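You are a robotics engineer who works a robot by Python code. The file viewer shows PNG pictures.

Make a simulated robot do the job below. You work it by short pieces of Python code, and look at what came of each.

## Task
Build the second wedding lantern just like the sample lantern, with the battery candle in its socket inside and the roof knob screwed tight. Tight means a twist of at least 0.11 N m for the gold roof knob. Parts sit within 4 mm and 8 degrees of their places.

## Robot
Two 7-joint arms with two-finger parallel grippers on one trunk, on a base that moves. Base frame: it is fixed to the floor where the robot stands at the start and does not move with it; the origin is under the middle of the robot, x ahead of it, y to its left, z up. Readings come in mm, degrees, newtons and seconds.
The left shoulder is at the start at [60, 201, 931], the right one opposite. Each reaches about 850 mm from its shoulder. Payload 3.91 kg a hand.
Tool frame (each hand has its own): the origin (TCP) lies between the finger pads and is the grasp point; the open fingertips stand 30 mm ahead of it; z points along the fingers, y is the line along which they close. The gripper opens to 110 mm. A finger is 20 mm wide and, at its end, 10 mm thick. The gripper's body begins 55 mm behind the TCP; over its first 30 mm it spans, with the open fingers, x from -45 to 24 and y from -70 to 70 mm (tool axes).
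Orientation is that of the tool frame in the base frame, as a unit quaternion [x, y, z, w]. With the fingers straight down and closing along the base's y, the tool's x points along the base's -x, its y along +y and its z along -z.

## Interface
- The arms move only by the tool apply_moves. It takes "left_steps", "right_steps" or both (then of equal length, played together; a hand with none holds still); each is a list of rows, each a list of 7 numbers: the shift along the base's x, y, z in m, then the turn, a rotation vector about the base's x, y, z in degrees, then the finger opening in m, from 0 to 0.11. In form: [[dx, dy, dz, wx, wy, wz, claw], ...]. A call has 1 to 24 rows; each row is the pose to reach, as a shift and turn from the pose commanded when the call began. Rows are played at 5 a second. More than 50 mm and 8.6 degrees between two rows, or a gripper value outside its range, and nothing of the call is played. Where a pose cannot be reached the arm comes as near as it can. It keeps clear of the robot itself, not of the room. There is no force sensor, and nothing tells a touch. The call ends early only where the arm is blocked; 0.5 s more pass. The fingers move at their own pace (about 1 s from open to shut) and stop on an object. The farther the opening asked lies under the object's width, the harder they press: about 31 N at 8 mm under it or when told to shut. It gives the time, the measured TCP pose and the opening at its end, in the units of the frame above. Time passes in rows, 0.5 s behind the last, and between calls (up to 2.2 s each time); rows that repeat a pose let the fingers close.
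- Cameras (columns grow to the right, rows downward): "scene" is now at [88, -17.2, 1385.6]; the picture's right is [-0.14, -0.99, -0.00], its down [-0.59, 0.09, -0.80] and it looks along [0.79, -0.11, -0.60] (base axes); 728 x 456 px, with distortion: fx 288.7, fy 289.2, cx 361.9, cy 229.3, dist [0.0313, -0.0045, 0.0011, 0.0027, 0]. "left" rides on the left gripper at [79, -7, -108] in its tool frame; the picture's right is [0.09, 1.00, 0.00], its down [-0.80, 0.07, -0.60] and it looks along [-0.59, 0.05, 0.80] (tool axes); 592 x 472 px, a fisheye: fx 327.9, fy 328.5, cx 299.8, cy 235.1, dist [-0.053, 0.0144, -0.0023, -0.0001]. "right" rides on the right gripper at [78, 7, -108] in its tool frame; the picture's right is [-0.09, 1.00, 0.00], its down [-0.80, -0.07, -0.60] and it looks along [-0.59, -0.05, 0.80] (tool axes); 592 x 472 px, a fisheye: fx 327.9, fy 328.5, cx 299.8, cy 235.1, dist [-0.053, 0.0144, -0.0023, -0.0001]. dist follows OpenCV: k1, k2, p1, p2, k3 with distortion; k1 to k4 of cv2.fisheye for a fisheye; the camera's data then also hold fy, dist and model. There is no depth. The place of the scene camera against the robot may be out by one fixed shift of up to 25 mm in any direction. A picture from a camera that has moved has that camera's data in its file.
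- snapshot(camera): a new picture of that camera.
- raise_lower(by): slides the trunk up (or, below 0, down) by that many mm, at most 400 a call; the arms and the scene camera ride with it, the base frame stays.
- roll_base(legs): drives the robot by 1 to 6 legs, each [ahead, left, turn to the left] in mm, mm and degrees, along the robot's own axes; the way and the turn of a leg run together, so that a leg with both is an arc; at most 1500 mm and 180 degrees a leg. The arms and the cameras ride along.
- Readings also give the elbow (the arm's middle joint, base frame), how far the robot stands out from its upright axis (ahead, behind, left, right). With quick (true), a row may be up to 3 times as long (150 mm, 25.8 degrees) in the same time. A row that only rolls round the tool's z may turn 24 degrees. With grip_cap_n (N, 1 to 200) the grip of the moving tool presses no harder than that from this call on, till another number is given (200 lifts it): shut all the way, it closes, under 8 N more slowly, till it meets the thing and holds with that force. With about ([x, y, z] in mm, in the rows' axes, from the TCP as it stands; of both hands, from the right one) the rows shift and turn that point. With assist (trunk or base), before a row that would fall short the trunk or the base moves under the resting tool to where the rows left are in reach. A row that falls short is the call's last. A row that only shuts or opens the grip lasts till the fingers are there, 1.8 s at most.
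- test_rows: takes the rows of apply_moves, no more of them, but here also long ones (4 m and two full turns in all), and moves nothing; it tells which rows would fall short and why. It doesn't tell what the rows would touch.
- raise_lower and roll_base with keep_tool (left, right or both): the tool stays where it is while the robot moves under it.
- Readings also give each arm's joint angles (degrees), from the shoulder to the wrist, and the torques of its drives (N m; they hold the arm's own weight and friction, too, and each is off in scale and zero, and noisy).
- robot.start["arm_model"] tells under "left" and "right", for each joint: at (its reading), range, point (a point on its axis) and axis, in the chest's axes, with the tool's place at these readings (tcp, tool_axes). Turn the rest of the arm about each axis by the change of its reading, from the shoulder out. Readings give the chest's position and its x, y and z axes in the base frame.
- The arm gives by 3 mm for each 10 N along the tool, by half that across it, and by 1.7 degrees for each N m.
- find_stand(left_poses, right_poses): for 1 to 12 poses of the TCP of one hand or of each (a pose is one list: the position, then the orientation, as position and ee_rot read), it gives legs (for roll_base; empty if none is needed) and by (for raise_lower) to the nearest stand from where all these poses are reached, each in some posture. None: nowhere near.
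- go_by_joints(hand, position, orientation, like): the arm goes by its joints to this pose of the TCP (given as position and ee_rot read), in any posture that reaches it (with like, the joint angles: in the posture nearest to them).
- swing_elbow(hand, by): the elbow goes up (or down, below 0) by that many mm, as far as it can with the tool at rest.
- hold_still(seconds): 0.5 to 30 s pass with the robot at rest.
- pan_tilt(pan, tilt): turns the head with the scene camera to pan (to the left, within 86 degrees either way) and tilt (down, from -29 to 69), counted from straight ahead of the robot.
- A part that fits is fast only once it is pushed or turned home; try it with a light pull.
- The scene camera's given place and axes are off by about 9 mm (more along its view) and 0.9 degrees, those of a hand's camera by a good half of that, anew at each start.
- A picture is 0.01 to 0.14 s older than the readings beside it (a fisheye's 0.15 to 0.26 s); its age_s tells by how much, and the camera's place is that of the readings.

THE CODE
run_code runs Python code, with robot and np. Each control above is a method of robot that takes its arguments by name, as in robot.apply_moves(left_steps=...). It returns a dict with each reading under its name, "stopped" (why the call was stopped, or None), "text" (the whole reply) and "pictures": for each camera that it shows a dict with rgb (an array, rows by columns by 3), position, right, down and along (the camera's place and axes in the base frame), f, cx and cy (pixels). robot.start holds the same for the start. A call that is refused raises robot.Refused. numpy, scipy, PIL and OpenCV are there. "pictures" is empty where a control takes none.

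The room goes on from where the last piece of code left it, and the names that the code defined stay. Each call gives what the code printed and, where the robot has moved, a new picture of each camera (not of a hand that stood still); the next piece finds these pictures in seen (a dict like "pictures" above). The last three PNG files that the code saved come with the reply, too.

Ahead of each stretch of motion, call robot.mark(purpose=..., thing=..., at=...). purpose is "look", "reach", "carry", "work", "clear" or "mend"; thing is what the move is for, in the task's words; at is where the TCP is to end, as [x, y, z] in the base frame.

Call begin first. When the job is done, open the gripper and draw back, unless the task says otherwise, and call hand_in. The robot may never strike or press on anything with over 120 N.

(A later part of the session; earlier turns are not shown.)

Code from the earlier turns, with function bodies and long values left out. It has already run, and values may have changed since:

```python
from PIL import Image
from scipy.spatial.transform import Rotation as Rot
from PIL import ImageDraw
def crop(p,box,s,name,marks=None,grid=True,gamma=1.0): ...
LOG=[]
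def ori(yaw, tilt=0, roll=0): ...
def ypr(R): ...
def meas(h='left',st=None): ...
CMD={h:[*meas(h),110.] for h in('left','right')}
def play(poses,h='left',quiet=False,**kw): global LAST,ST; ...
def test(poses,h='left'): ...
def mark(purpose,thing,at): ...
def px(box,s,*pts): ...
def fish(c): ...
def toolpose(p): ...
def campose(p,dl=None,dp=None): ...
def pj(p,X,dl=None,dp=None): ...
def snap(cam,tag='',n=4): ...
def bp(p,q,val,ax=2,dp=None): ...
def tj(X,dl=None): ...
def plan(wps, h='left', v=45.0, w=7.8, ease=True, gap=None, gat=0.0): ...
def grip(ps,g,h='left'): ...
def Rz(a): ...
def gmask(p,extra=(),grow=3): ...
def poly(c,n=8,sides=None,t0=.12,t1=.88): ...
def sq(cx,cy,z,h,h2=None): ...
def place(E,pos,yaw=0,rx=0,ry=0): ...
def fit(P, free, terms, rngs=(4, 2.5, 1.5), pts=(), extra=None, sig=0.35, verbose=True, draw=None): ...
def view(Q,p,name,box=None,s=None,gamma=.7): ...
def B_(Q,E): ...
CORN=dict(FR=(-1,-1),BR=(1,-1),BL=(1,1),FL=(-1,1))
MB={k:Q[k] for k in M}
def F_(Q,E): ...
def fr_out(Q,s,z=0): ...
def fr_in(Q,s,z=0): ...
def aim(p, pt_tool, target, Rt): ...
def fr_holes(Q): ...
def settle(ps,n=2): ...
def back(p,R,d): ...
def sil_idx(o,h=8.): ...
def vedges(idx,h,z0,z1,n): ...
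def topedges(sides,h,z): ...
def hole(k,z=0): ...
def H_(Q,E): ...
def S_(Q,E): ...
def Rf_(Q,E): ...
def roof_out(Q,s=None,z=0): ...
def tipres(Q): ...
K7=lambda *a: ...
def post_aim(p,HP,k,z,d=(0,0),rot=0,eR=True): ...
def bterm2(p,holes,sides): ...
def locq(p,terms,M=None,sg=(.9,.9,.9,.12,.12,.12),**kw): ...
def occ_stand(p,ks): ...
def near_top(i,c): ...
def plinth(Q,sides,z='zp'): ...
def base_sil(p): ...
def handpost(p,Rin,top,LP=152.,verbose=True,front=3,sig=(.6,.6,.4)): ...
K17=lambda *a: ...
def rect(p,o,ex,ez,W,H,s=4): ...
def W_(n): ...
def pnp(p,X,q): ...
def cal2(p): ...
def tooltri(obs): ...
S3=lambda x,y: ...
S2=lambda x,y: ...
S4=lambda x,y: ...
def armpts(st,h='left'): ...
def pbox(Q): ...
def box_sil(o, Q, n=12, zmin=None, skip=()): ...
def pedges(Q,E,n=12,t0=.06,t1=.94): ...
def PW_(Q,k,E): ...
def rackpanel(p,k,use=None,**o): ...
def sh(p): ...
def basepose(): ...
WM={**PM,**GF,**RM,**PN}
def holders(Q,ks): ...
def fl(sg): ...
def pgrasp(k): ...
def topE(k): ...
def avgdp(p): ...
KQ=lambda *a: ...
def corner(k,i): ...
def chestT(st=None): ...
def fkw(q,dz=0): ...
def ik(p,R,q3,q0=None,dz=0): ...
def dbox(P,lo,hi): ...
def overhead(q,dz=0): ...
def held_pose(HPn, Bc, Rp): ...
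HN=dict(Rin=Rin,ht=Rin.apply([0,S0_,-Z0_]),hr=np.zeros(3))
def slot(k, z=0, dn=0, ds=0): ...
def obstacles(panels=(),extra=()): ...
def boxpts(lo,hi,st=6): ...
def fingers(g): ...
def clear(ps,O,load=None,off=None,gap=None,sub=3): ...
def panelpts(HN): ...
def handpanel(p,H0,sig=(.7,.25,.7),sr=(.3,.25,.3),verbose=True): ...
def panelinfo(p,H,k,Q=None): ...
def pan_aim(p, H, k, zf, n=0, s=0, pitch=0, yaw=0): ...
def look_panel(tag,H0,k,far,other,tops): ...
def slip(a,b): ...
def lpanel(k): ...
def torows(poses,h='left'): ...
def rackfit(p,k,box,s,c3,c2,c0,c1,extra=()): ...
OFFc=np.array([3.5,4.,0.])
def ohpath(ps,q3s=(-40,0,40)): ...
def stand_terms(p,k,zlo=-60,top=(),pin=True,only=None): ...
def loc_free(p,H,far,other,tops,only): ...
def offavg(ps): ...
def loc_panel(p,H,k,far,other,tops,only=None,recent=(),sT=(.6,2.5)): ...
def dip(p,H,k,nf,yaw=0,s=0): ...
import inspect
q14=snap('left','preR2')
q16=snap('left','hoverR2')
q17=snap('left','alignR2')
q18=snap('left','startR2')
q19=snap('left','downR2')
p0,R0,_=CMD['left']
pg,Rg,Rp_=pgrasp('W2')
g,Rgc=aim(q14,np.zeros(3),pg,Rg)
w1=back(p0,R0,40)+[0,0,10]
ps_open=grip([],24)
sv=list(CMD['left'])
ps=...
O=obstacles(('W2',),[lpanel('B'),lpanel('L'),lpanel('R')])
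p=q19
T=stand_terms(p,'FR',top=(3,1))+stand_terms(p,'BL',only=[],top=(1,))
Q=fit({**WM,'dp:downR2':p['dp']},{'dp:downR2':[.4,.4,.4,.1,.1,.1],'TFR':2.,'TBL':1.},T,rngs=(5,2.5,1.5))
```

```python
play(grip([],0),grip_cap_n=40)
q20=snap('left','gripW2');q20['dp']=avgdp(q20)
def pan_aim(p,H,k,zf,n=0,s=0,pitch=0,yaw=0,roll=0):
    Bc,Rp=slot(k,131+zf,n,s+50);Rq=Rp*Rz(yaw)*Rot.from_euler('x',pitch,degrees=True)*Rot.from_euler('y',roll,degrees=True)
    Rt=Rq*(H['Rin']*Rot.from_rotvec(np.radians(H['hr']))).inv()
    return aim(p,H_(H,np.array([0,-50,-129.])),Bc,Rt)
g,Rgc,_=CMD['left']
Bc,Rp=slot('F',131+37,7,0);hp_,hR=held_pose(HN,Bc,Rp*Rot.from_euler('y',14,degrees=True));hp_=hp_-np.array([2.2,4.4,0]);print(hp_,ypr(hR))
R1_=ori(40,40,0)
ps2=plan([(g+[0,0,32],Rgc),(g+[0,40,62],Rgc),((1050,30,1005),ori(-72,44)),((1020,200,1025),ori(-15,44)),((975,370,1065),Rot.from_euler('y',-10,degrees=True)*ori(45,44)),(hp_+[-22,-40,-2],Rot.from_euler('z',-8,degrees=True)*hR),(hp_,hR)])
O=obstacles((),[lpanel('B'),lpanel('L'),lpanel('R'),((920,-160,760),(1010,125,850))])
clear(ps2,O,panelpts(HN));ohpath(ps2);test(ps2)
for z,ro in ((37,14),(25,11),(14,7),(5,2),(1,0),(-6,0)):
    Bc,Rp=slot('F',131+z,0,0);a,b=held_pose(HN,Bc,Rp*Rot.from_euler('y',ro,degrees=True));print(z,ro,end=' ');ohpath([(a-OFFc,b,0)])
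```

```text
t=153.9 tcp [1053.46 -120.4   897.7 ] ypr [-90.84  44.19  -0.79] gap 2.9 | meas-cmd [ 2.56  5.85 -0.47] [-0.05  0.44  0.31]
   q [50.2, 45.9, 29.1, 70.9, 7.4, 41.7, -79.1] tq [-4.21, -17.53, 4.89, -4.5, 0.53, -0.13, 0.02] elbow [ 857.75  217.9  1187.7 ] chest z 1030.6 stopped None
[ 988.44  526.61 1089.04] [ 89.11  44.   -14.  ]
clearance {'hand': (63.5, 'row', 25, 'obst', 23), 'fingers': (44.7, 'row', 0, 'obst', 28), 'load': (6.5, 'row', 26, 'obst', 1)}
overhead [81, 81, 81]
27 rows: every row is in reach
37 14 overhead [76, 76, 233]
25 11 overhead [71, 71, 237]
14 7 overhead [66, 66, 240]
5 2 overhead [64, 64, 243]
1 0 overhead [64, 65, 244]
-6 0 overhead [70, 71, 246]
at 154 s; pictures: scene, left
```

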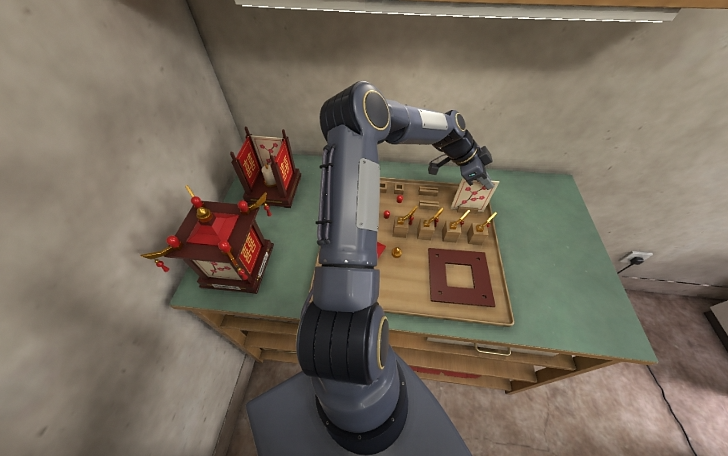

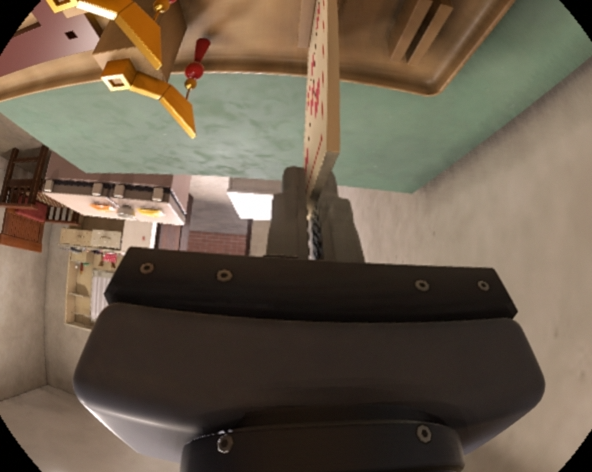

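```python
Bc,Rp=slot('F',131+36,14,0);hp_,hR=held_pose(HN,Bc,Rp*Rot.from_euler('y',12,degrees=True));hp_=hp_-np.array([2.2,4.4,0]);print(hp_,ypr(hR))
ps2=plan([(g+[0,0,32],Rgc),(g+[0,40,62],Rgc),((1050,30,1005),ori(-72,44)),((1020,200,1025),ori(-15,44)),((975,370,1065),Rot.from_euler('y',-9,degrees=True)*ori(45,44)),(hp_+[-14,-40,-3],Rot.from_euler('z',-8,degrees=True)*hR),(hp_,hR)])
clear(ps2,O,panelpts(HN));ohpath(ps2,(0,))
mark('carry','white panel',hp_)
play(settle(ps2))
q21=snap('left','hoverW2')
HW=handpanel(q21,HN,sig=(.4,.25,.4),sr=(.08,.25,.3));view(HW,q21,'a.png')
```

```text
[ 985.96  526.64 1089.09] [ 89.11  44.   -12.  ]
clearance {'hand': (64.4, 'row', 25, 'obst', 23), 'fingers': (44.6, 'row', 0, 'obst', 28), 'load': (7.3, 'row', 22, 'obst', 1)}
overhead [78]
t=161.3 tcp [ 988.36  530.81 1090.1 ] ypr [ 89.05  43.84 -12.14] gap 2.9 | meas-cmd [2.4  4.17 1.01] [-0.16 -0.14 -0.09]
   q [110.9, 6.5, 36.0, 83.9, -57.0, 54.9, 98.6] tq [-0.26, -12.22, 1.15, -6.72, -0.76, -0.2, 0.0] elbow [ 673.09  296.34 1331.8 ] chest z 1030.3 stopped None
   ht [11.26 -0.12 -6.41] +- [0.15 0.06 0.36]
   hr [ 0.04 -0.19  0.16] +- [0.07 0.04 0.04]
   pt 1.75 +- 0.02
   n [23, 1, 4, 8, 26, 11] med|r| px 0.15
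at 161 s; pictures: scene, left, a.png
```

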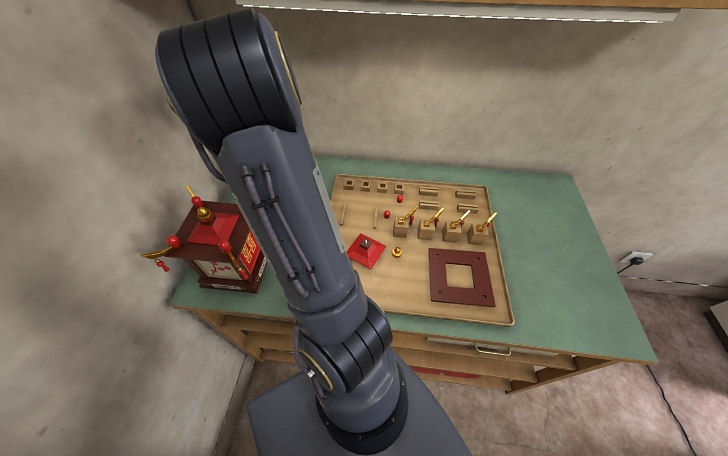

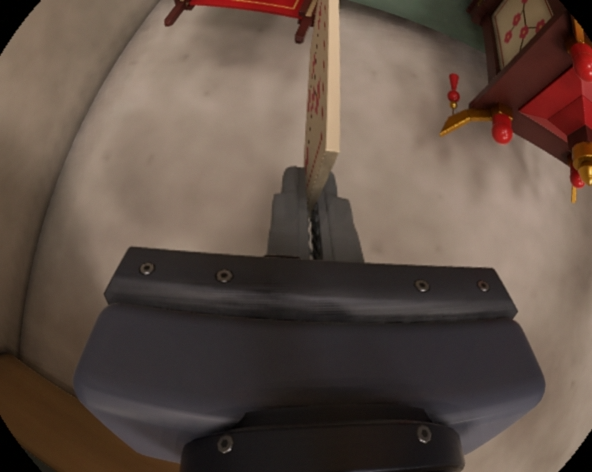

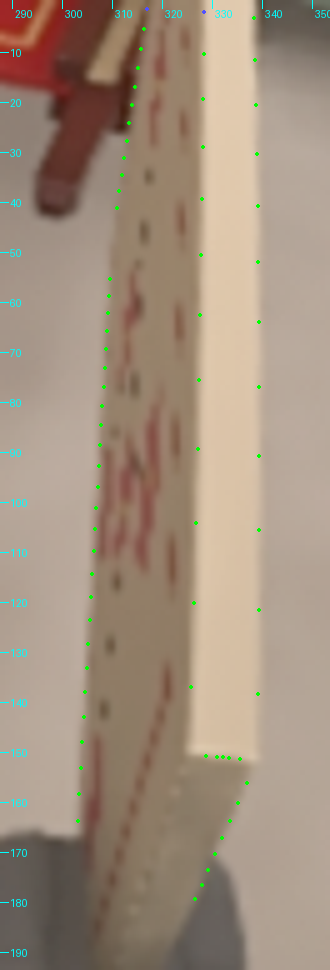

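```python
WM['TFL']=np.zeros(2);WM['TBL']=np.array([-.3,0.])
Q=loc_panel(q21,HW,'F','FL','BL',(0,2),only=[],sT=(1.5,1.))
view(Q,q21,'a.png',box=(150,0,345,60),s=7)
print(Q['TFL'],Q['TBL'],Q['tf'],q21['dp'],toolpose(q21)[0]-q21['cmd'][0])
```

```text
far post n 0.21 s 2.6 other [0.09 0.17]
far corner n 13.60 s -0.73 z 38.28 | near corner n 13.43 s -0.73 z 38.65 | rot [ 0.2  11.91  0.12] | act-cmd [2.94 3.65 1.68]
[-0.17  2.6 ] [0.09 0.17] (np.float64(0.21300665561436344), np.float64(2.5954849859100215)) [-0.37 -0.35 -0.26 -0.04 -0.09 -0.04] [3.31 4.01 1.94]
at 161 s; pictures: a.png
```

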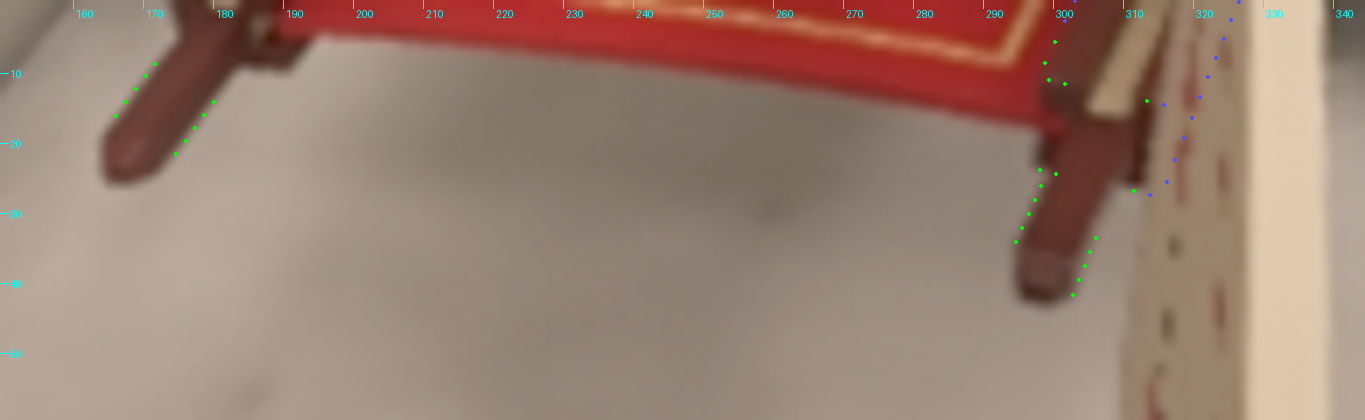

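```python
for p,k,pxs in((q16,'BR',(301.5,43.6)),(q16,'BL',(441,69)),(q21,'FL',(298.2,42.4)),(q21,'BL',(166.5,25.3))):
    for dz in(0,1):
        d=avgdp(p);d[:3]=p['cmd'][0]+np.array([2.4,4.4,dz])-toolpose(p)[0]
        print(p['tag'],k,dz,bp(p,[pxs],953.,dp=d)-hole(k,161))
p=q21;d=avgdp(p);d[:3]=p['cmd'][0]+np.array([2.6,4.2,.6])-toolpose(p)[0];p['dp']=d
T=stand_terms(p,'FL',only=[],top=())+stand_terms(p,'BL',only=[])
crop(p,(280,0,330,50),16,'a.png',gamma=.6,marks=pj(p,np.r_[place(sq(0,0,0,7.85),hole('FL',131),MB['byaw']),place(sq(0,0,30,2),hole('FL',131),MB['byaw']),place(sq(0,0,25,3.4),hole('FL',131),MB['byaw'])],None,d))
p=q16;d=avgdp(p);d[:3]=p['cmd'][0]+np.array([2.3,4.4,0])-toolpose(p)[0]
crop(p,(280,0,330,50),16,'b.png',gamma=.6,marks=pj(p,np.r_[place(sq(0,0,0,7.85),hole('BR',131),MB['byaw']),place(sq(0,0,30,2),hole('BR',131),MB['byaw']),place(sq(0,0,25,3.4),hole('BR',131),MB['byaw'])]+[0,-1.6,0],None,d))
```

```text
hoverR2 BR 0 [[ 1.3  -2.99  0.01]]
hoverR2 BR 1 [[ 2.36 -2.98  0.01]]
hoverR2 BL 0 [[ 1.57 -1.58  0.01]]
hoverR2 BL 1 [[ 2.64 -0.93  0.01]]
hoverW2 FL 0 [[-2.31  1.06  0.01]]
hoverW2 FL 1 [[-2.09  2.13  0.01]]
hoverW2 BL 0 [[-0.67  1.64  0.01]]
hoverW2 BL 1 [[0.21 2.7  0.01]]
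at 161 s; pictures: a.png, b.png
```

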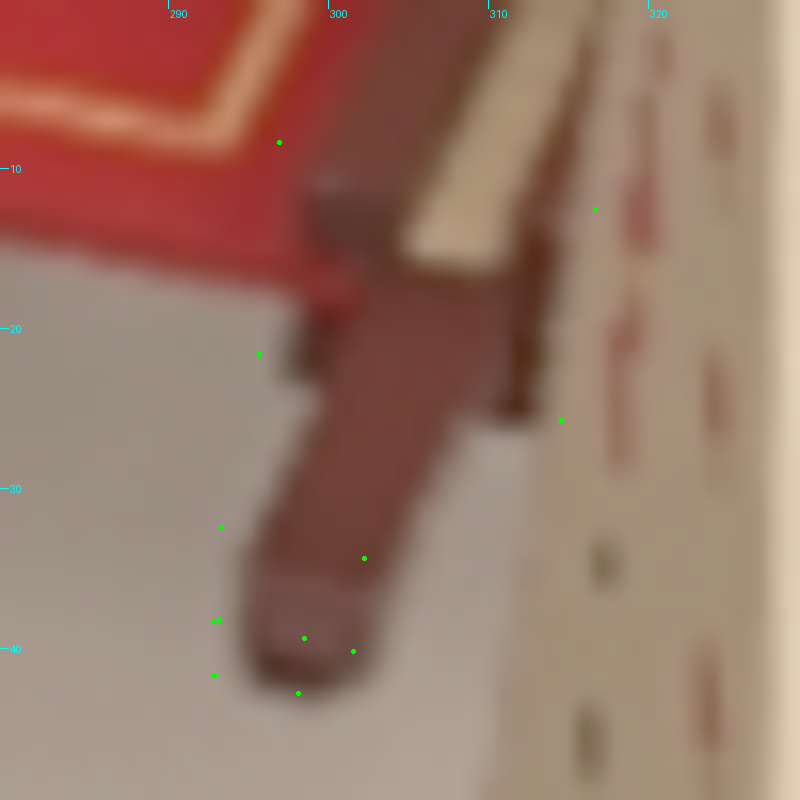

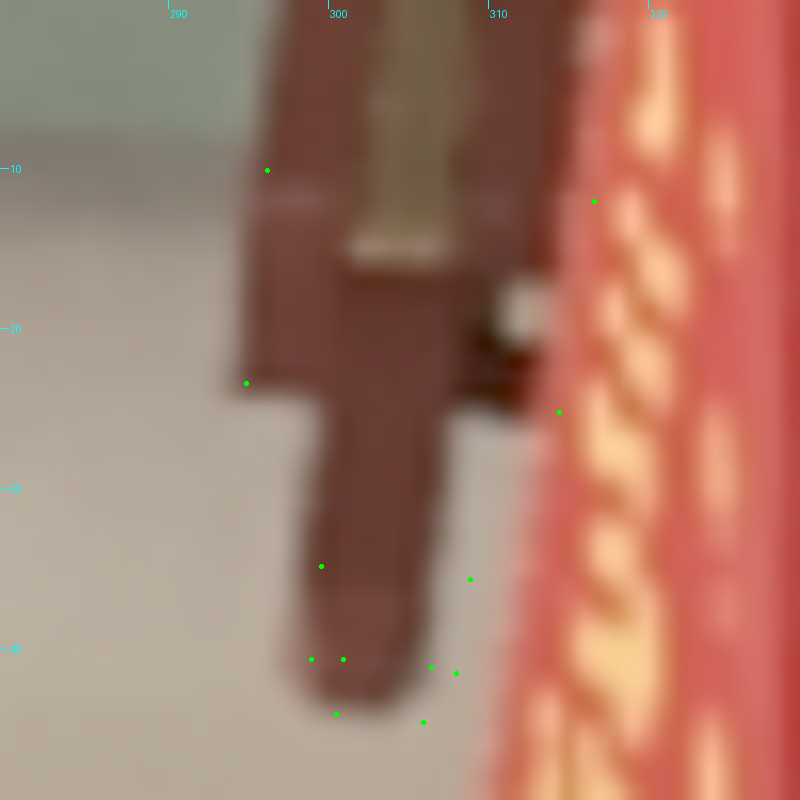

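```python
p=q21;d=avgdp(p);d[:3]=p['cmd'][0]+np.array([2.6,4.2,.6])-toolpose(p)[0];p['dp']=d
ps=[(*pan_aim(q21,HW,'F',z,n,.3,0,0,ro),0.) for z,n,ro in ((36,4,12),(29,.6,11),(17,.6,7.5),(8,.6,3),(4.5,.6,1))]
ohpath(ps+ps[-1:],(0,))
play(settle(ps))
q22=snap('left','alignW2');print('slip',slip(q21,q22))
WM['TFL']=np.array([-.6,1.]);WM['TBL']=np.array([0,0.2])
Q=loc_panel(q22,HW,'F','FL','BL',(0,2),only=[],recent=[q21],sT=(1.,1.))
view(Q,q22,'a.png',box=(150,0,345,110),s=7)
```

```text
overhead [65]
t=162.8 tcp [1026.08  531.63 1056.8 ] ypr [89.24 44.26 -1.44] gap 2.9 | meas-cmd [ 1.88  5.53 -2.29] [ 0.08 -0.33  0.24]
   q [100.0, 19.7, 35.7, 71.3, -66.0, 70.5, 95.2] tq [0.09, -16.29, 1.9, -5.31, -0.77, -0.05, 0.03] elbow [ 723.76  336.91 1290.4 ] chest z 1030.3 stopped None
slip [0.17 0.02]
   far post n 0.93 s 2.23 other [0.12 0.57]
far corner n -0.65 s 0.44 z 3.76 | near corner n -1.03 s 0.44 z 3.48 | rot [-0.16  1.33  0.22] | act-cmd [ 3.23  3.96 -0.26]
at 163 s; pictures: scene, left, a.png
```

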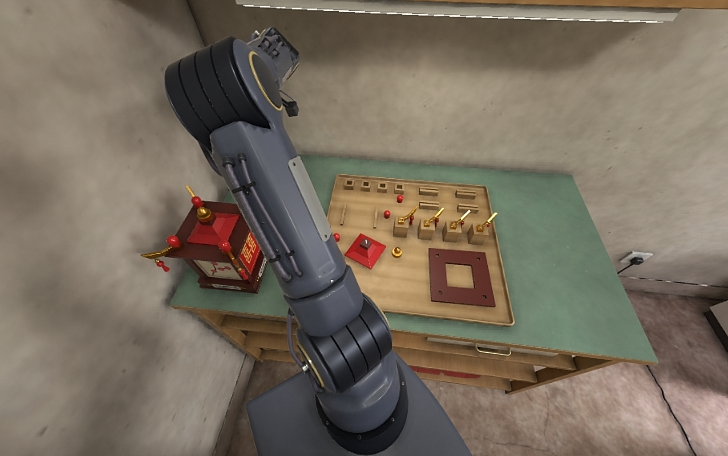

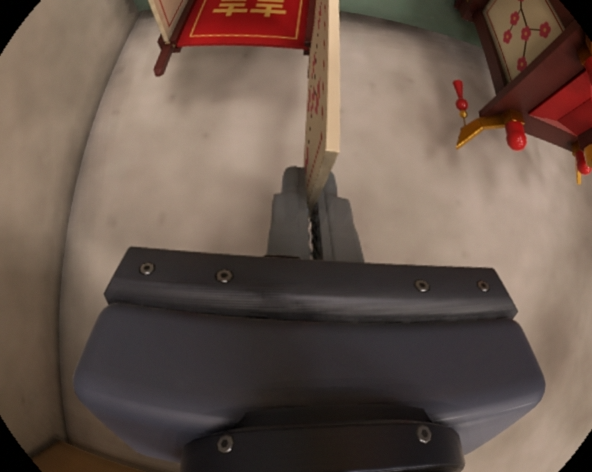

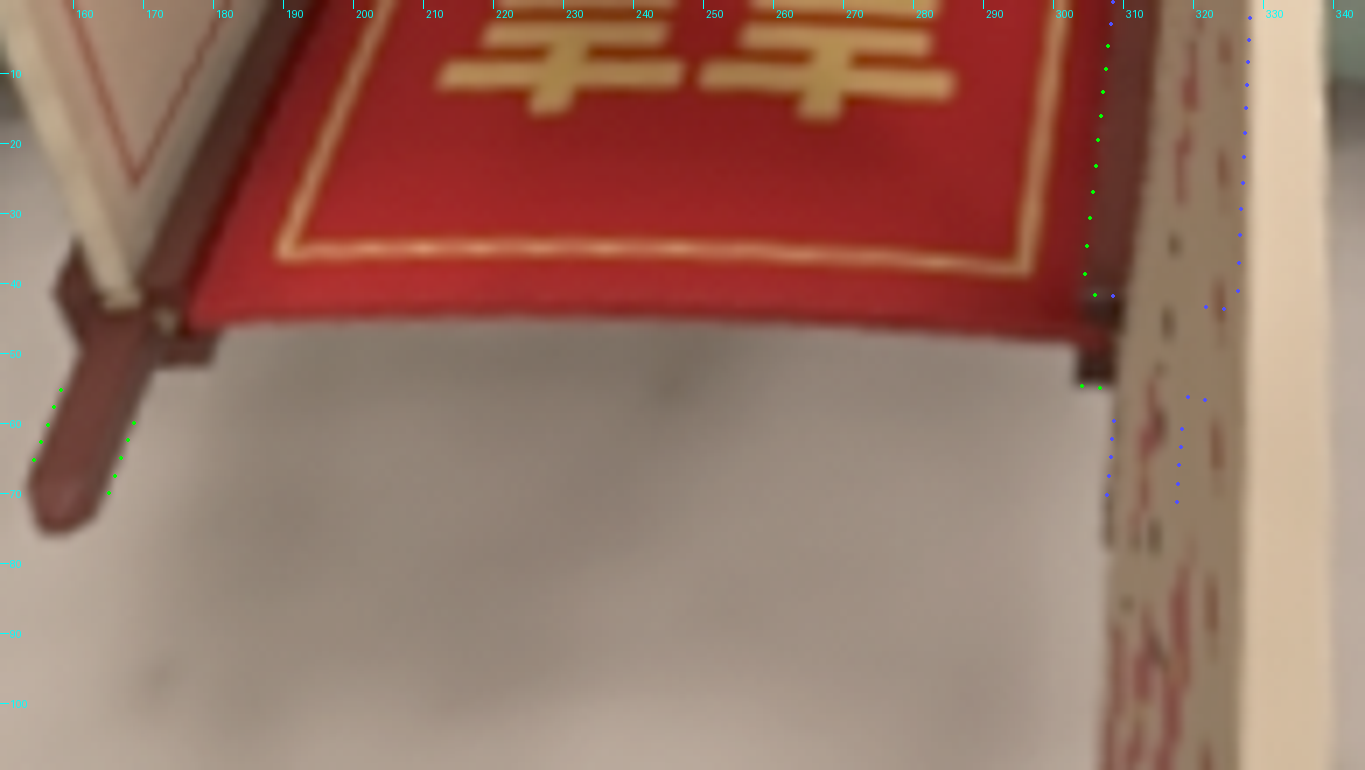

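```python
ps=[(*pan_aim(q22,HW,'F',3.5,.9,.9,.7,.3),0.)]+dip(q22,HW,'F',.9,yaw=.3,s=1.0)
ohpath(ps,(0,))
mark('carry','white panel',pan_aim(q22,HW,'F',-127,0,0,0)[0])
play(settle(ps,1))
q23=snap('left','startW2');print('slip',slip(q22,q23),toolpose(q23)[0]-q23['cmd'][0])
WM['TFL']=Q['TFL']
Q=loc_panel(q23,HW,'F','FL','BL',(0,2),only=[],recent=[q22,q21],sT=(1.,1.))
view(Q,q23,'a.png',box=(150,0,345,110),s=7)
```

```text
overhead [61]
t=164.4 tcp [1028.89  530.86 1049.6 ] ypr [89.42 43.67  0.16] gap 2.9 | meas-cmd [3.1  3.66 0.13] [-0.34 -0.05  0.33]
   q [99.1, 21.1, 35.1, 70.2, -66.0, 71.5, 94.2] tq [-0.43, -16.35, 2.3, -5.3, -0.83, 0.09, 0.06] elbow [ 731.32  339.41 1284.2 ] chest z 1030.3 stopped None
slip [-0.06 -0.05] [2.53 3.4  0.43]
   far post n 1.28 s 1.02 other [0.32 0.44]
far corner n 1.41 s 0.79 z -5.36 | near corner n 0.76 s 0.79 z -4.73 | rot [ 0.36 -0.24  0.37] | act-cmd [3.33 4.38 0.61]
at 164 s; pictures: scene, left, a.png
```

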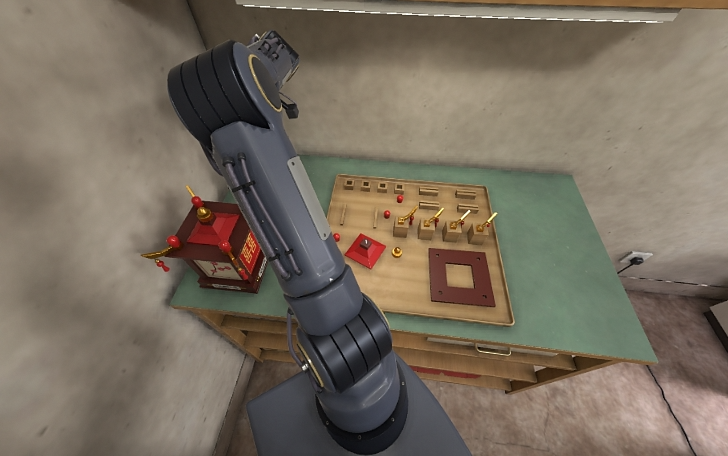

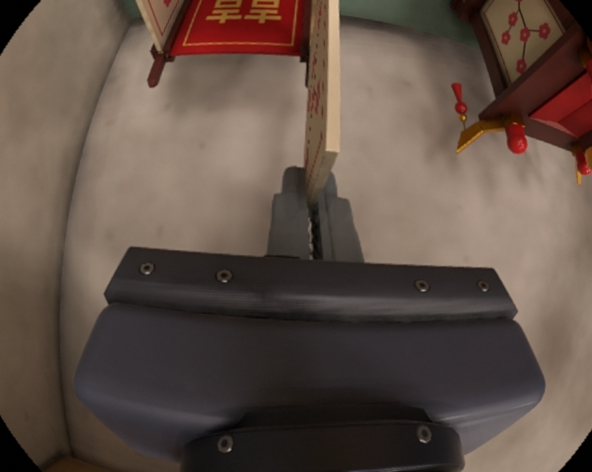

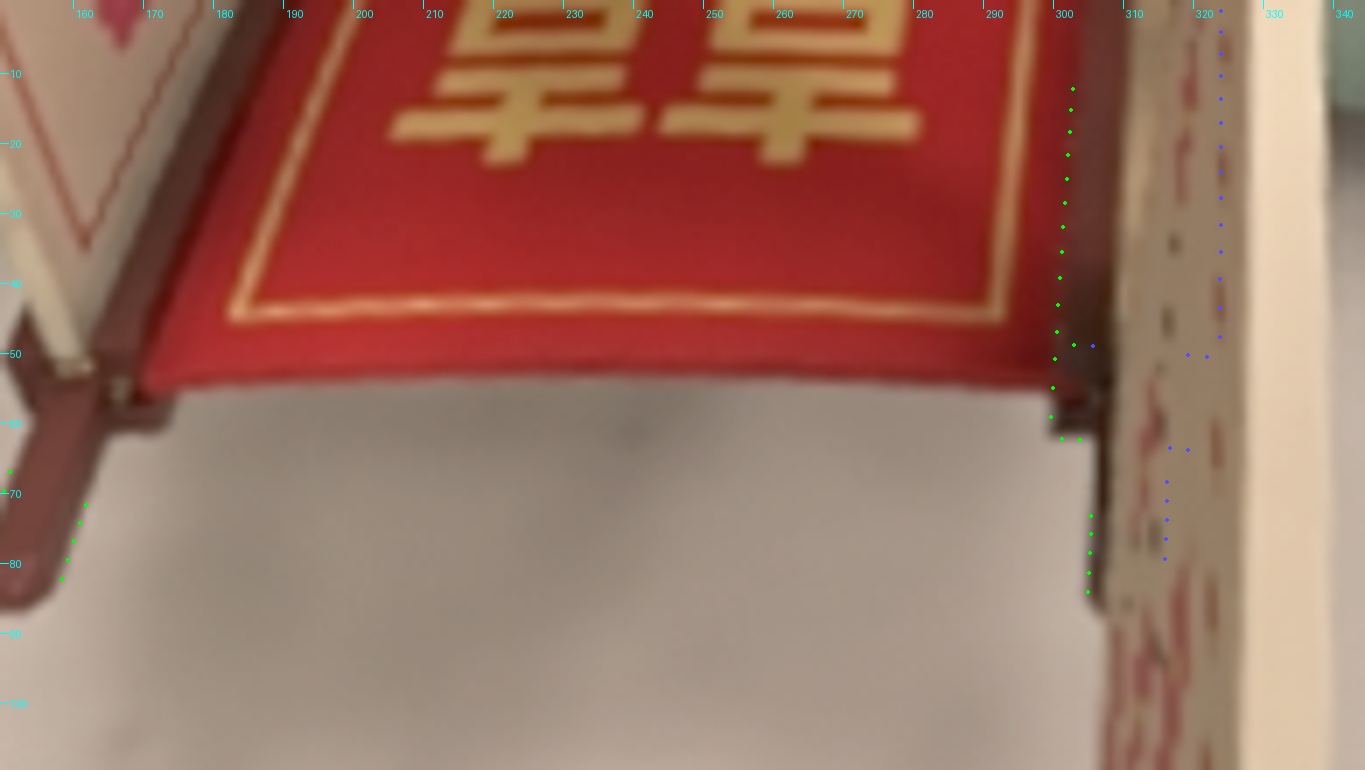

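```python
ps=[(*pan_aim(q23,HW,'F',z,n,s,0,yw),0.) for z,n,s,yw in ((-14,1.1,.8,.3),(-26,.9,.7,.25),(-40,.7,.6,.2),(-50,.5,.5,.1))]
play(ps)
d=meas()[0]-CMD['left'][0]
if d[2]<2.5:
    ps=[(*pan_aim(q23,HW,'F',z,.2,.2,0,0),0.) for z in (-66,-84,-102,-116,-124,-127)]
    play(ps)
```

```text
t=165.7 tcp [1028.48  530.56 1004.2 ] ypr [89.27 44.26 -0.28] gap 2.9 | meas-cmd [ 2.53  4.48 -0.4 ] [-0.12 -0.25  0.45]
   q [98.7, 24.2, 34.5, 74.7, -70.5, 68.0, 101.4] tq [-0.27, -16.96, 2.1, -5.36, -0.66, 0.21, -0.05] elbow [ 740.99  351.88 1274.7 ] chest z 1030.5 stopped None
t=167.3 tcp [1028.65  530.19  927.  ] ypr [88.73 44.31 -0.23] gap 2.9 | meas-cmd [ 2.47  4.42 -0.6 ] [-0.07 -0.21  0.02]
   q [97.1, 30.9, 31.9, 78.5, -77.4, 63.2, 110.9] tq [0.38, -17.72, 2.07, -4.41, -0.65, 0.22, 0.06] elbow [ 764.56  368.22 1244.6 ] chest z 1030.0 stopped None
at 167 s; pictures: scene, left
```

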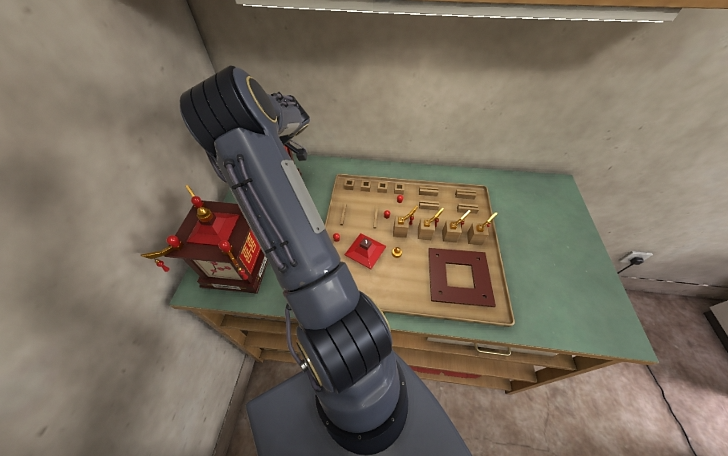

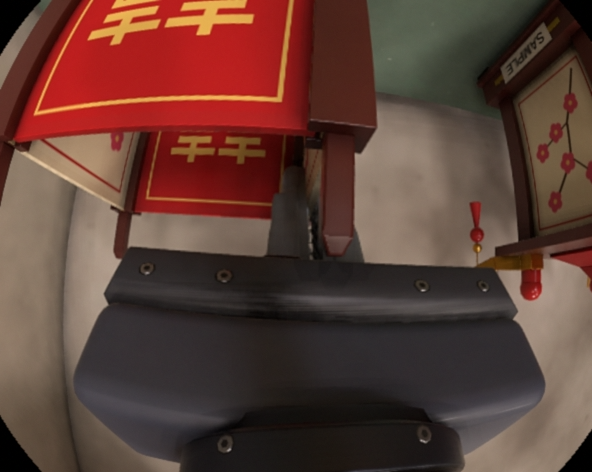

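```python
q24=snap('left','downW2')
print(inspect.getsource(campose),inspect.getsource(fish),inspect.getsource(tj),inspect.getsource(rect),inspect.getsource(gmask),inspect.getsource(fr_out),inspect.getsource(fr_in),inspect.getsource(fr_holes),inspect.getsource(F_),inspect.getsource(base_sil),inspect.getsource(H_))
def simcam(pos,R,X): return tj(R.inv().apply(np.array(X,float)-pos))
X=np.array([hole(k,161) for k in ('FR','BR','BL','FL')])
for pos,R in (((1045,490,1005),ori(65,20)),((1050,495,1010),ori(60,15)),((1040,480,1000),ori(60,25))):
    print(simcam(np.array(pos),R,X).round(0).tolist());ohpath([(np.array(pos)-OFFc,R,0)],(0,))
print([ (p['tag'],np.round(campose(p,None,p.get('dp'))[0]).tolist()) for p in LOG if p['cam']=='left' and 'dp' in p])
```

```text
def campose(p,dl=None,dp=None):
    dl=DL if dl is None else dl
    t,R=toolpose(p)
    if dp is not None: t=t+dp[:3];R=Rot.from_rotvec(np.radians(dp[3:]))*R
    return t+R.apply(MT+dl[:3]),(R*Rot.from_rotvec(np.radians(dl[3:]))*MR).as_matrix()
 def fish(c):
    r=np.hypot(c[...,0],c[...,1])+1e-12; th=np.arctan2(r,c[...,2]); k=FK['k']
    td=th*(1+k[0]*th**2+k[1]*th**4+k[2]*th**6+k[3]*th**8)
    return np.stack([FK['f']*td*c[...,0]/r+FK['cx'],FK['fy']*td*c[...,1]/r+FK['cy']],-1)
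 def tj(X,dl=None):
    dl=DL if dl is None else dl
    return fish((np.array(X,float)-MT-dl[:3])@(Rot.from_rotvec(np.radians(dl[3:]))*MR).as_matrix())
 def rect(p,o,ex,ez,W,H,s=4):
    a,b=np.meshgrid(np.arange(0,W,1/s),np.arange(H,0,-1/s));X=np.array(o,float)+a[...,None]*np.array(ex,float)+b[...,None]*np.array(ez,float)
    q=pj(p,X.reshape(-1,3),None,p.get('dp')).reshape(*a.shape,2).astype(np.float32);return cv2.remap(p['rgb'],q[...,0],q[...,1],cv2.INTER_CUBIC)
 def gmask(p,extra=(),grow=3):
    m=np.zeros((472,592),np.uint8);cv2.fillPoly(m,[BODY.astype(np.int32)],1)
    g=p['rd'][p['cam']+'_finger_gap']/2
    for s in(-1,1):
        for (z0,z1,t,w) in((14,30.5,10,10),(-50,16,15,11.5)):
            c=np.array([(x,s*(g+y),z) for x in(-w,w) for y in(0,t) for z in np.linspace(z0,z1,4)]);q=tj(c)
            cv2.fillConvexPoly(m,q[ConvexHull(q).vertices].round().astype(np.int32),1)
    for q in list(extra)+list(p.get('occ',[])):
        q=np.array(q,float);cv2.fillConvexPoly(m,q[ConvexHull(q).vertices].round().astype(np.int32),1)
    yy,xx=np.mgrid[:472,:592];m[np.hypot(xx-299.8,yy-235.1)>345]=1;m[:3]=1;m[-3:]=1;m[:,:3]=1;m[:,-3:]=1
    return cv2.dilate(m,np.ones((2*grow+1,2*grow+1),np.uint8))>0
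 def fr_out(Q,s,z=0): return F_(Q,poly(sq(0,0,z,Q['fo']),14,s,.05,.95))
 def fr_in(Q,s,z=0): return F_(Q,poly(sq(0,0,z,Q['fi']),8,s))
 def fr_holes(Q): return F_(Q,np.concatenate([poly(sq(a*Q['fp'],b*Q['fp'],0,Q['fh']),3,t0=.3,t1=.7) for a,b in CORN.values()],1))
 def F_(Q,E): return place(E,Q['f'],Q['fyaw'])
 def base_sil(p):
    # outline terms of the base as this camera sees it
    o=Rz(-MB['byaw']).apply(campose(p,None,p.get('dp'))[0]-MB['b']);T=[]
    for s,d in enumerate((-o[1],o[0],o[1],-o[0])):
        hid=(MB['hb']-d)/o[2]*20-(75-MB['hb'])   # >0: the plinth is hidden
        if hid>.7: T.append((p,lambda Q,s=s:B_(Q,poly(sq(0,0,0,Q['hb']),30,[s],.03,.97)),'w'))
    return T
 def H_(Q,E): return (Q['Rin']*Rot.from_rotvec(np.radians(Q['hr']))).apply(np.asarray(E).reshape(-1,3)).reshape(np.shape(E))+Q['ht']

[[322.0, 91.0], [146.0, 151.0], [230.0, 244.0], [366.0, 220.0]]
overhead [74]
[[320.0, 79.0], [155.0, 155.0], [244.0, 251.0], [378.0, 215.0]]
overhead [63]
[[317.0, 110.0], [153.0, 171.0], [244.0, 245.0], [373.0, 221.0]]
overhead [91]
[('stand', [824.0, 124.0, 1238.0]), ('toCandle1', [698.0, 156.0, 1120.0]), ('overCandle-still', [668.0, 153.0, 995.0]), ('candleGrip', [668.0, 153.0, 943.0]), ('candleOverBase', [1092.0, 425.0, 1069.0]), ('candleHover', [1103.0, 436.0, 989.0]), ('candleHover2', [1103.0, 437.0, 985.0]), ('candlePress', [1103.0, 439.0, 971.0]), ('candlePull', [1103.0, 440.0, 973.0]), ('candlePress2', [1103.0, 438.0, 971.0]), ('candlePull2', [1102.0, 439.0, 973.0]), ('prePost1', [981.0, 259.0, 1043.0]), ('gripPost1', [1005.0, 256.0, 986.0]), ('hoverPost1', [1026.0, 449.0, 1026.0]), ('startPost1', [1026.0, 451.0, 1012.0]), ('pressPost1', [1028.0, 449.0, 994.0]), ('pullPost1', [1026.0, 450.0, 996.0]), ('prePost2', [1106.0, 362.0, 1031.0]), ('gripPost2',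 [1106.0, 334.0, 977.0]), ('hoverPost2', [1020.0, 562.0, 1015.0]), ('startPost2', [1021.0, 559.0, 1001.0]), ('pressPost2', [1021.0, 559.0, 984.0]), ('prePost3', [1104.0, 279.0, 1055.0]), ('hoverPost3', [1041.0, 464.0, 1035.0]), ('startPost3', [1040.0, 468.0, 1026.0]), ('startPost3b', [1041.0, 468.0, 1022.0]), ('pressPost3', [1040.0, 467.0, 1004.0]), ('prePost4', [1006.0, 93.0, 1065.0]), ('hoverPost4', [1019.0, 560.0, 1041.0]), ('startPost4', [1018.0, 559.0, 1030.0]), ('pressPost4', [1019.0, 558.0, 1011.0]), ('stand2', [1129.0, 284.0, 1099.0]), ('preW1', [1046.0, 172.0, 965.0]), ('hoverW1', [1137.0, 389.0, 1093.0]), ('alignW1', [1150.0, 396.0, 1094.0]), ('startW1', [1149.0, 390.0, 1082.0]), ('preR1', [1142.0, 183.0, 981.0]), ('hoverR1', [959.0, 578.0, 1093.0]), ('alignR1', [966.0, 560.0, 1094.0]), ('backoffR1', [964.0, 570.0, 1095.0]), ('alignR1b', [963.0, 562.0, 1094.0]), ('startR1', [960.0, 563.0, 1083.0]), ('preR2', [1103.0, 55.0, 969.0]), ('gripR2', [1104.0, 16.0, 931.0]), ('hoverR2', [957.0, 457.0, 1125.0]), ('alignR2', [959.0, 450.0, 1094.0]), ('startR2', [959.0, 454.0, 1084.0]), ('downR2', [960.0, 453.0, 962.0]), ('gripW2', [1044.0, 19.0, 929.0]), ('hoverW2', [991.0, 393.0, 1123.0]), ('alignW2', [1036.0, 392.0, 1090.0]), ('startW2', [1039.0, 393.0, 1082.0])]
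at 167 s; pictures: none, as the robot has not moved
```

```python
L={p['tag']:p for p in LOG}
def topview(p,u0,u1,v0,v1,z,s=4,name=None,gamma=.75,marks=None):
    # u up, v to the left
    a=rect(p,(u0,v1,z),(0,-1,0),(1,0,0),v1-v0,u1-u0,s);a=(255*(a/255.)**gamma).astype(np.uint8);im=Image.fromarray(a);d=ImageDraw.Draw(im);st=10 if s>=5 else 20 if s>=2.5 else 50
    for v in range(int(np.ceil(v0/st)*st),int(v1),st): X=(v1-v)*s;d.line([(X,0),(X,6)],fill=(0,255,255));d.text((X+2,6),str(v),fill=(0,255,255))
    for u in range(int(np.ceil(u0/st)*st),int(u1),st): Y=(u1-u)*s;d.line([(0,Y),(6,Y)],fill=(0,255,255));d.text((8,Y-5),str(u),fill=(0,255,255))
    if marks is not None:
        for m in np.array(marks).reshape(-1,np.shape(marks)[-1]): X=(v1-m[1])*s;Y=(u1-m[0])*s;d.ellipse([X-1.5,Y-1.5,X+1.5,Y+1.5],fill=(0,255,0))
    if name: im.save(name)
    return im
topview(L['stand'],700,1180,-220,340,770,2,'a.png')
print(simcam(np.array((1030,470,1002)),ori(58,25),X).round(0).tolist())
```

```text
[[306.0, 127.0], [158.0, 185.0], [247.0, 251.0], [368.0, 226.0]]
at 167 s; pictures: a.png
```

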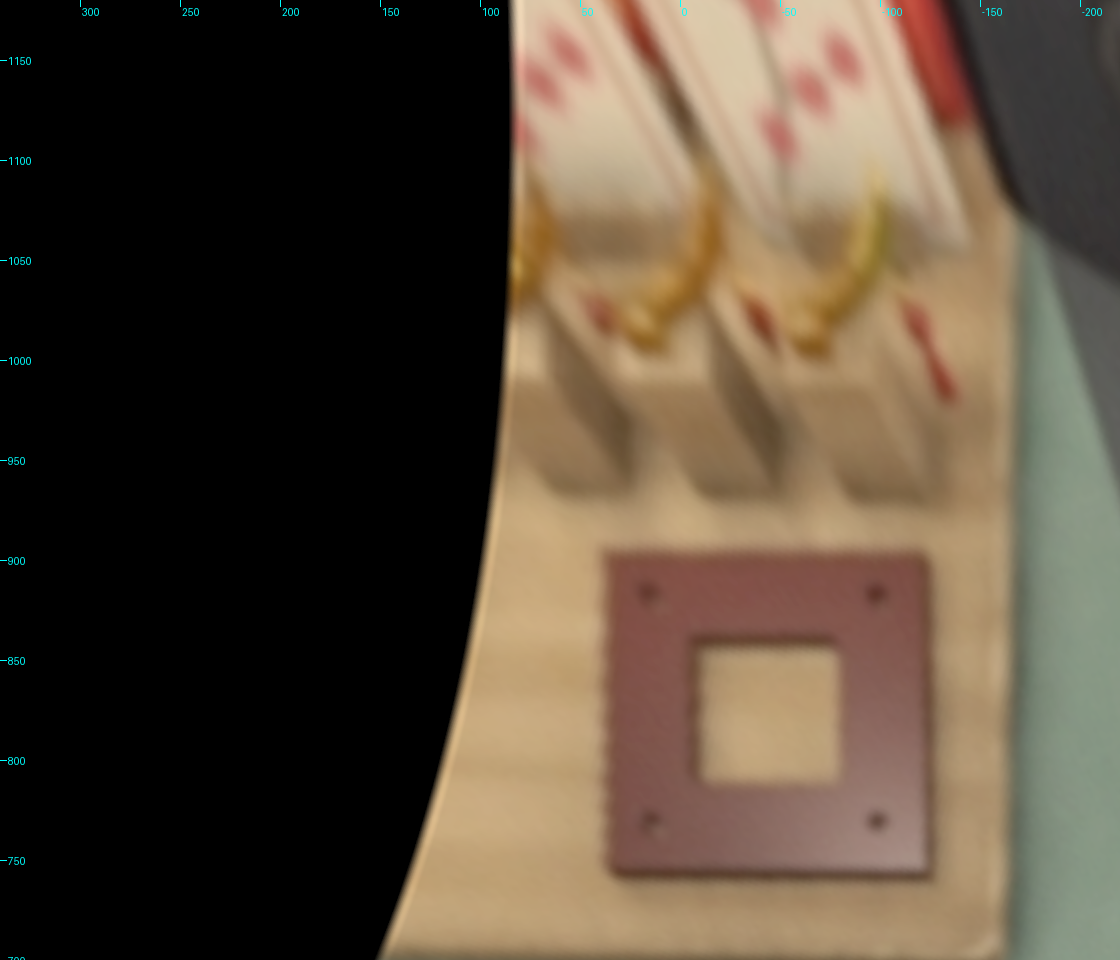

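```python
p0,R0,_=CMD['left']
w1=back(p0,R0,40)+[0,0,10]
ps_open=grip([],24)
sv=list(CMD['left']);CMD['left'][2]=24.
lk=np.array((1030,468,1004.))-OFFc
ps=plan([(w1,R0),(w1+[0,-14,20],ori(82,38)),(lk,ori(58,24))])
O=obstacles((),[lpanel(k) for k in 'BLRF'])
clear(ps[1:],O,gap=24);ohpath(ps,(0,));CMD['left']=sv
mark('clear','white panel',lk)
play(ps_open,quiet=True);play(settle(ps))
q25=snap('left','pins')
```

```text
clearance {'hand': (14.2, 'row', 0, 'obst', 1), 'fingers': (8.6, 'row', 0, 'obst', 28)}
overhead [91]
t=170.0 tcp [1028.51  467.53 1003.5 ] ypr [58.27 24.05 -0.09] gap 23.6 | meas-cmd [ 2.01  3.53 -0.5 ] [-0.01 -0.1   0.27]
   q [113.2, 16.9, 45.5, 80.5, -41.4, 54.1, 58.1] tq [-0.25, -13.33, 2.42, -5.56, -0.36, -0.21, 0.08] elbow [ 697.38  342.27 1305.9 ] chest z 1031.6 stopped None
at 170 s; pictures: scene, left
```

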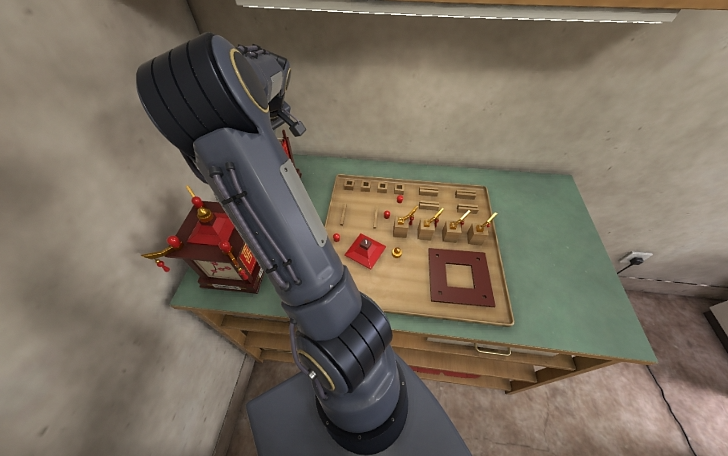

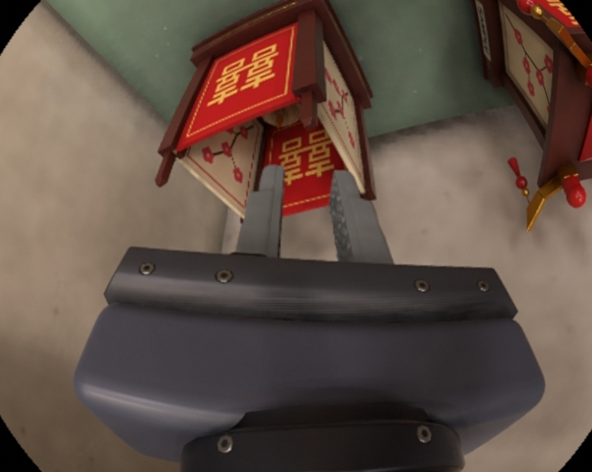

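```python
p=q25;p['dp']=avgdp(p)
mk=np.concatenate([np.r_[place(sq(0,0,0,7.85),hole(k,131),MB['byaw']),place(sq(0,0,30,2),hole(k,131),MB['byaw']),place(sq(0,0,25,3.4),hole(k,131),MB['byaw'])] for k in CORN]+[B_(MB,sq(0,0,0,71.66)),B_(MB,sq(0,0,-20,75))])
crop(p,(140,0,400,250),5,'a.png',marks=pj(p,mk,None,p['dp']),gamma=.6)
```

```text
at 170 s; pictures: a.png
```

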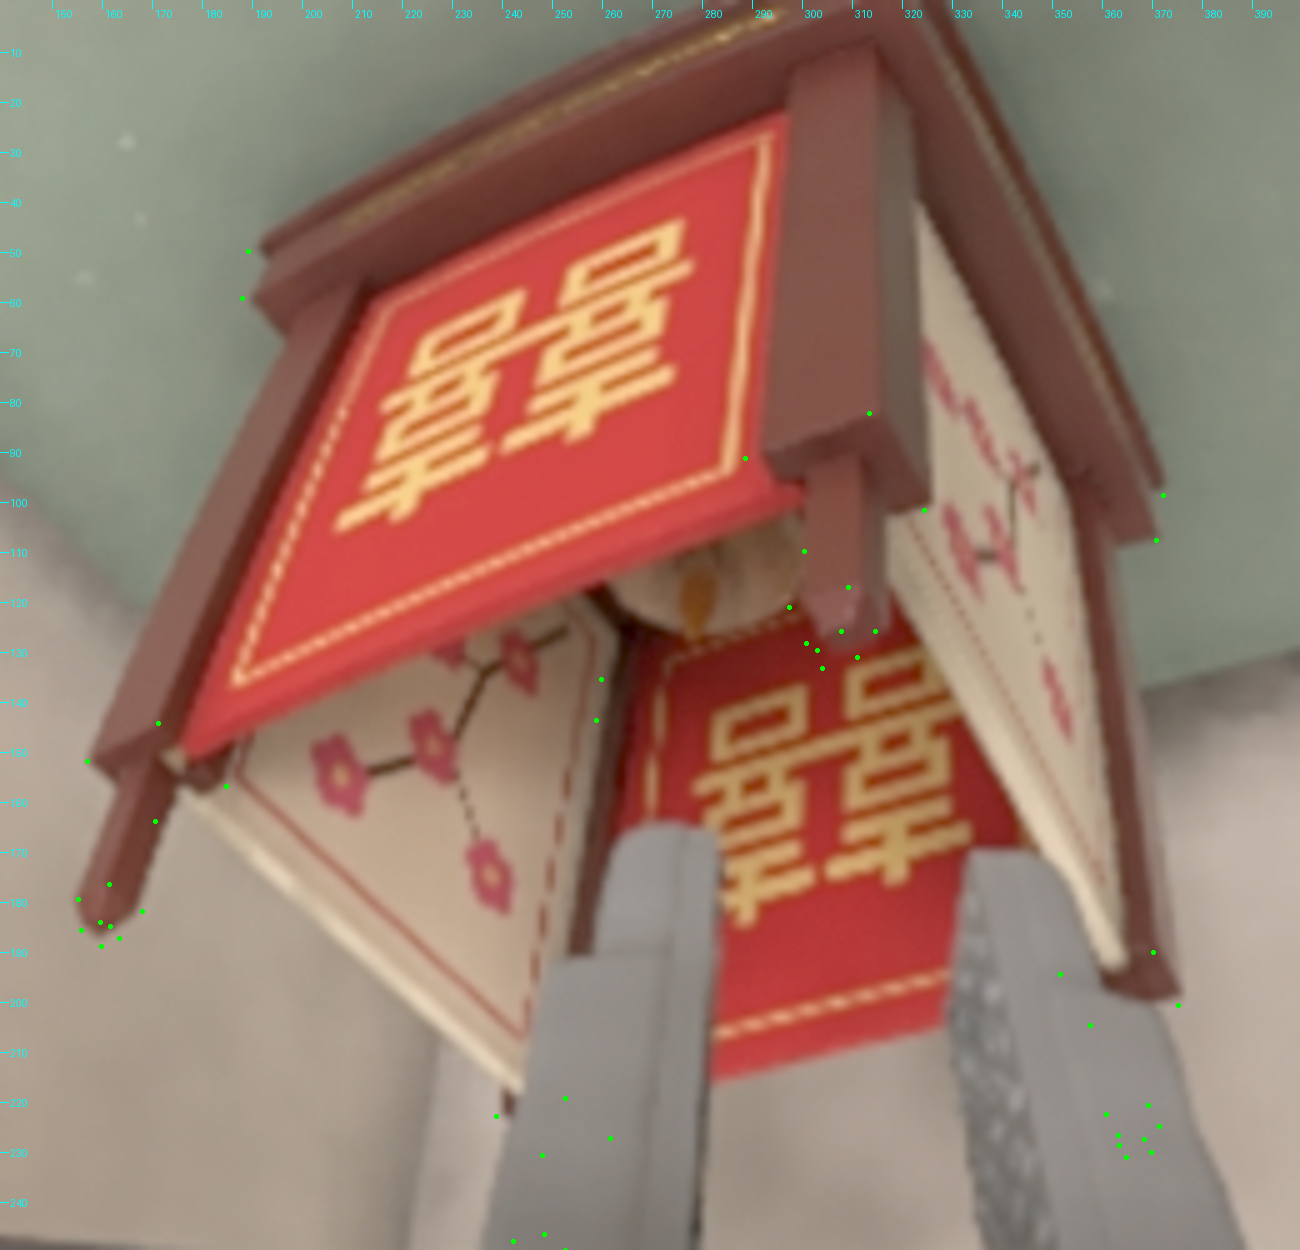

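```python
p=q25;p['dp']=avgdp(p);p['occ']=[];p['msk']=gmask(p,grow=1)
box=(140,0,400,250)
Wp=lambda Q,k,E:place(E,hole(k,0)+[Q['T'+k][0],Q['T'+k][1],Q['zs']],MB['byaw'],-np.degrees(Q['T'+k][1]/145),np.degrees(Q['T'+k][0]/145))
T=[(p,lambda Q:plinth(Q,(0,3)),'w')]
T=[(p,lambda Q:B_(Q,poly(sq(0,0,0,Q['hb']),20,[0,3],.05,.95)),'w',dict(rng=2.5))]
T+=[(p,lambda Q:B_(Q,poly(sq(0,0,0,Q['hb']),3,[1],.01,.06)),'w',dict(rng=3)),(p,lambda Q:B_(Q,poly(sq(0,0,0,Q['hb']),3,[2],.92,.98)),'w',dict(rng=3))]
for k,idx in (('FR',(0,1,3)),('BR',(1,)),('FL',(3,))):
    T.append((p,lambda Q,k=k,idx=idx:Wp(Q,k,vedges(idx,Q['spw'],-125,-3,24)),'w',dict(rng=3)))
for k in('FR','BR'): T.append((p,lambda Q,k=k:Wp(Q,k,vedges((1,3),Q['pinw'],12,22,5)),'w',dict(rng=3)))
cp=lambda k,i:(lambda Q:Wp(Q,k,sq(0,0,0,Q['spw'])[i]))
pp=[(p,cp(k,i),'w',px(box,5,c)[0],.5) for k,i,c in(('FR',0,(876,412)),('FR',1,(760,452)),('FR',3,(931,503)),('BR',1,(88,759)),('BR',3,(228,779)),('FL',3,(1183,994)),('BL',1,(501,1110)))]
pp+=[(p,lambda Q,i=i:B_(Q,sq(0,0,0,Q['hb'])[i]),'w',px(box,5,c)[0],.6) for i,c in((1,(250,295)),(3,(1157,538)))]
for k in CORN: WM['T'+k]=np.zeros(2)
Q=fit({**WM,'dp:pins':p['dp']},{'dp:pins':[.8,.8,.8,.15,.15,.15],'TFR':1.5,'TBR':1.5,'TBL':1.5,'TFL':1.5,'zs':.4,'spw':.1},T,pts=pp,rngs=(.01,3,2,1.5))
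print([np.round(pj(p,fn(Q),None,Q['dp:pins'])-q,1).tolist() for _,fn,_,q,_ in pp])
view(Q,p,'a.png',box=box,s=5,gamma=.6)
```

```text
dp:pins [ 0.11 -1.82  1.5   0.15 -0.02 -0.05] +- [0.41 0.43 0.4  0.11 0.11 0.07]
   TFR [-0.24 -0.73] +- [0.34 0.45]
   TBR [ 1.38 -1.28] +- [0.66 0.46]
   TBL [ 0.33 -0.48] +- [0.73 0.77]
   TFL [ 3.75 -3.39] +- [0.44 1.06]
   zs 130.6 +- 0.35
   spw 7.88 +- 0.05
   n [34, 3, 3, 53, 24, 17, 8, 10] med|r| px 0.238
[[0.6, -0.9], [-1.0, 0.1], [0.5, 0.4], [-0.0, -0.8], [-0.4, 0.6], [-5.3, 0.6], [0.1, 0.0], [-0.1, 0.7], [0.6, 0.4]]
at 170 s; pictures: a.png
```

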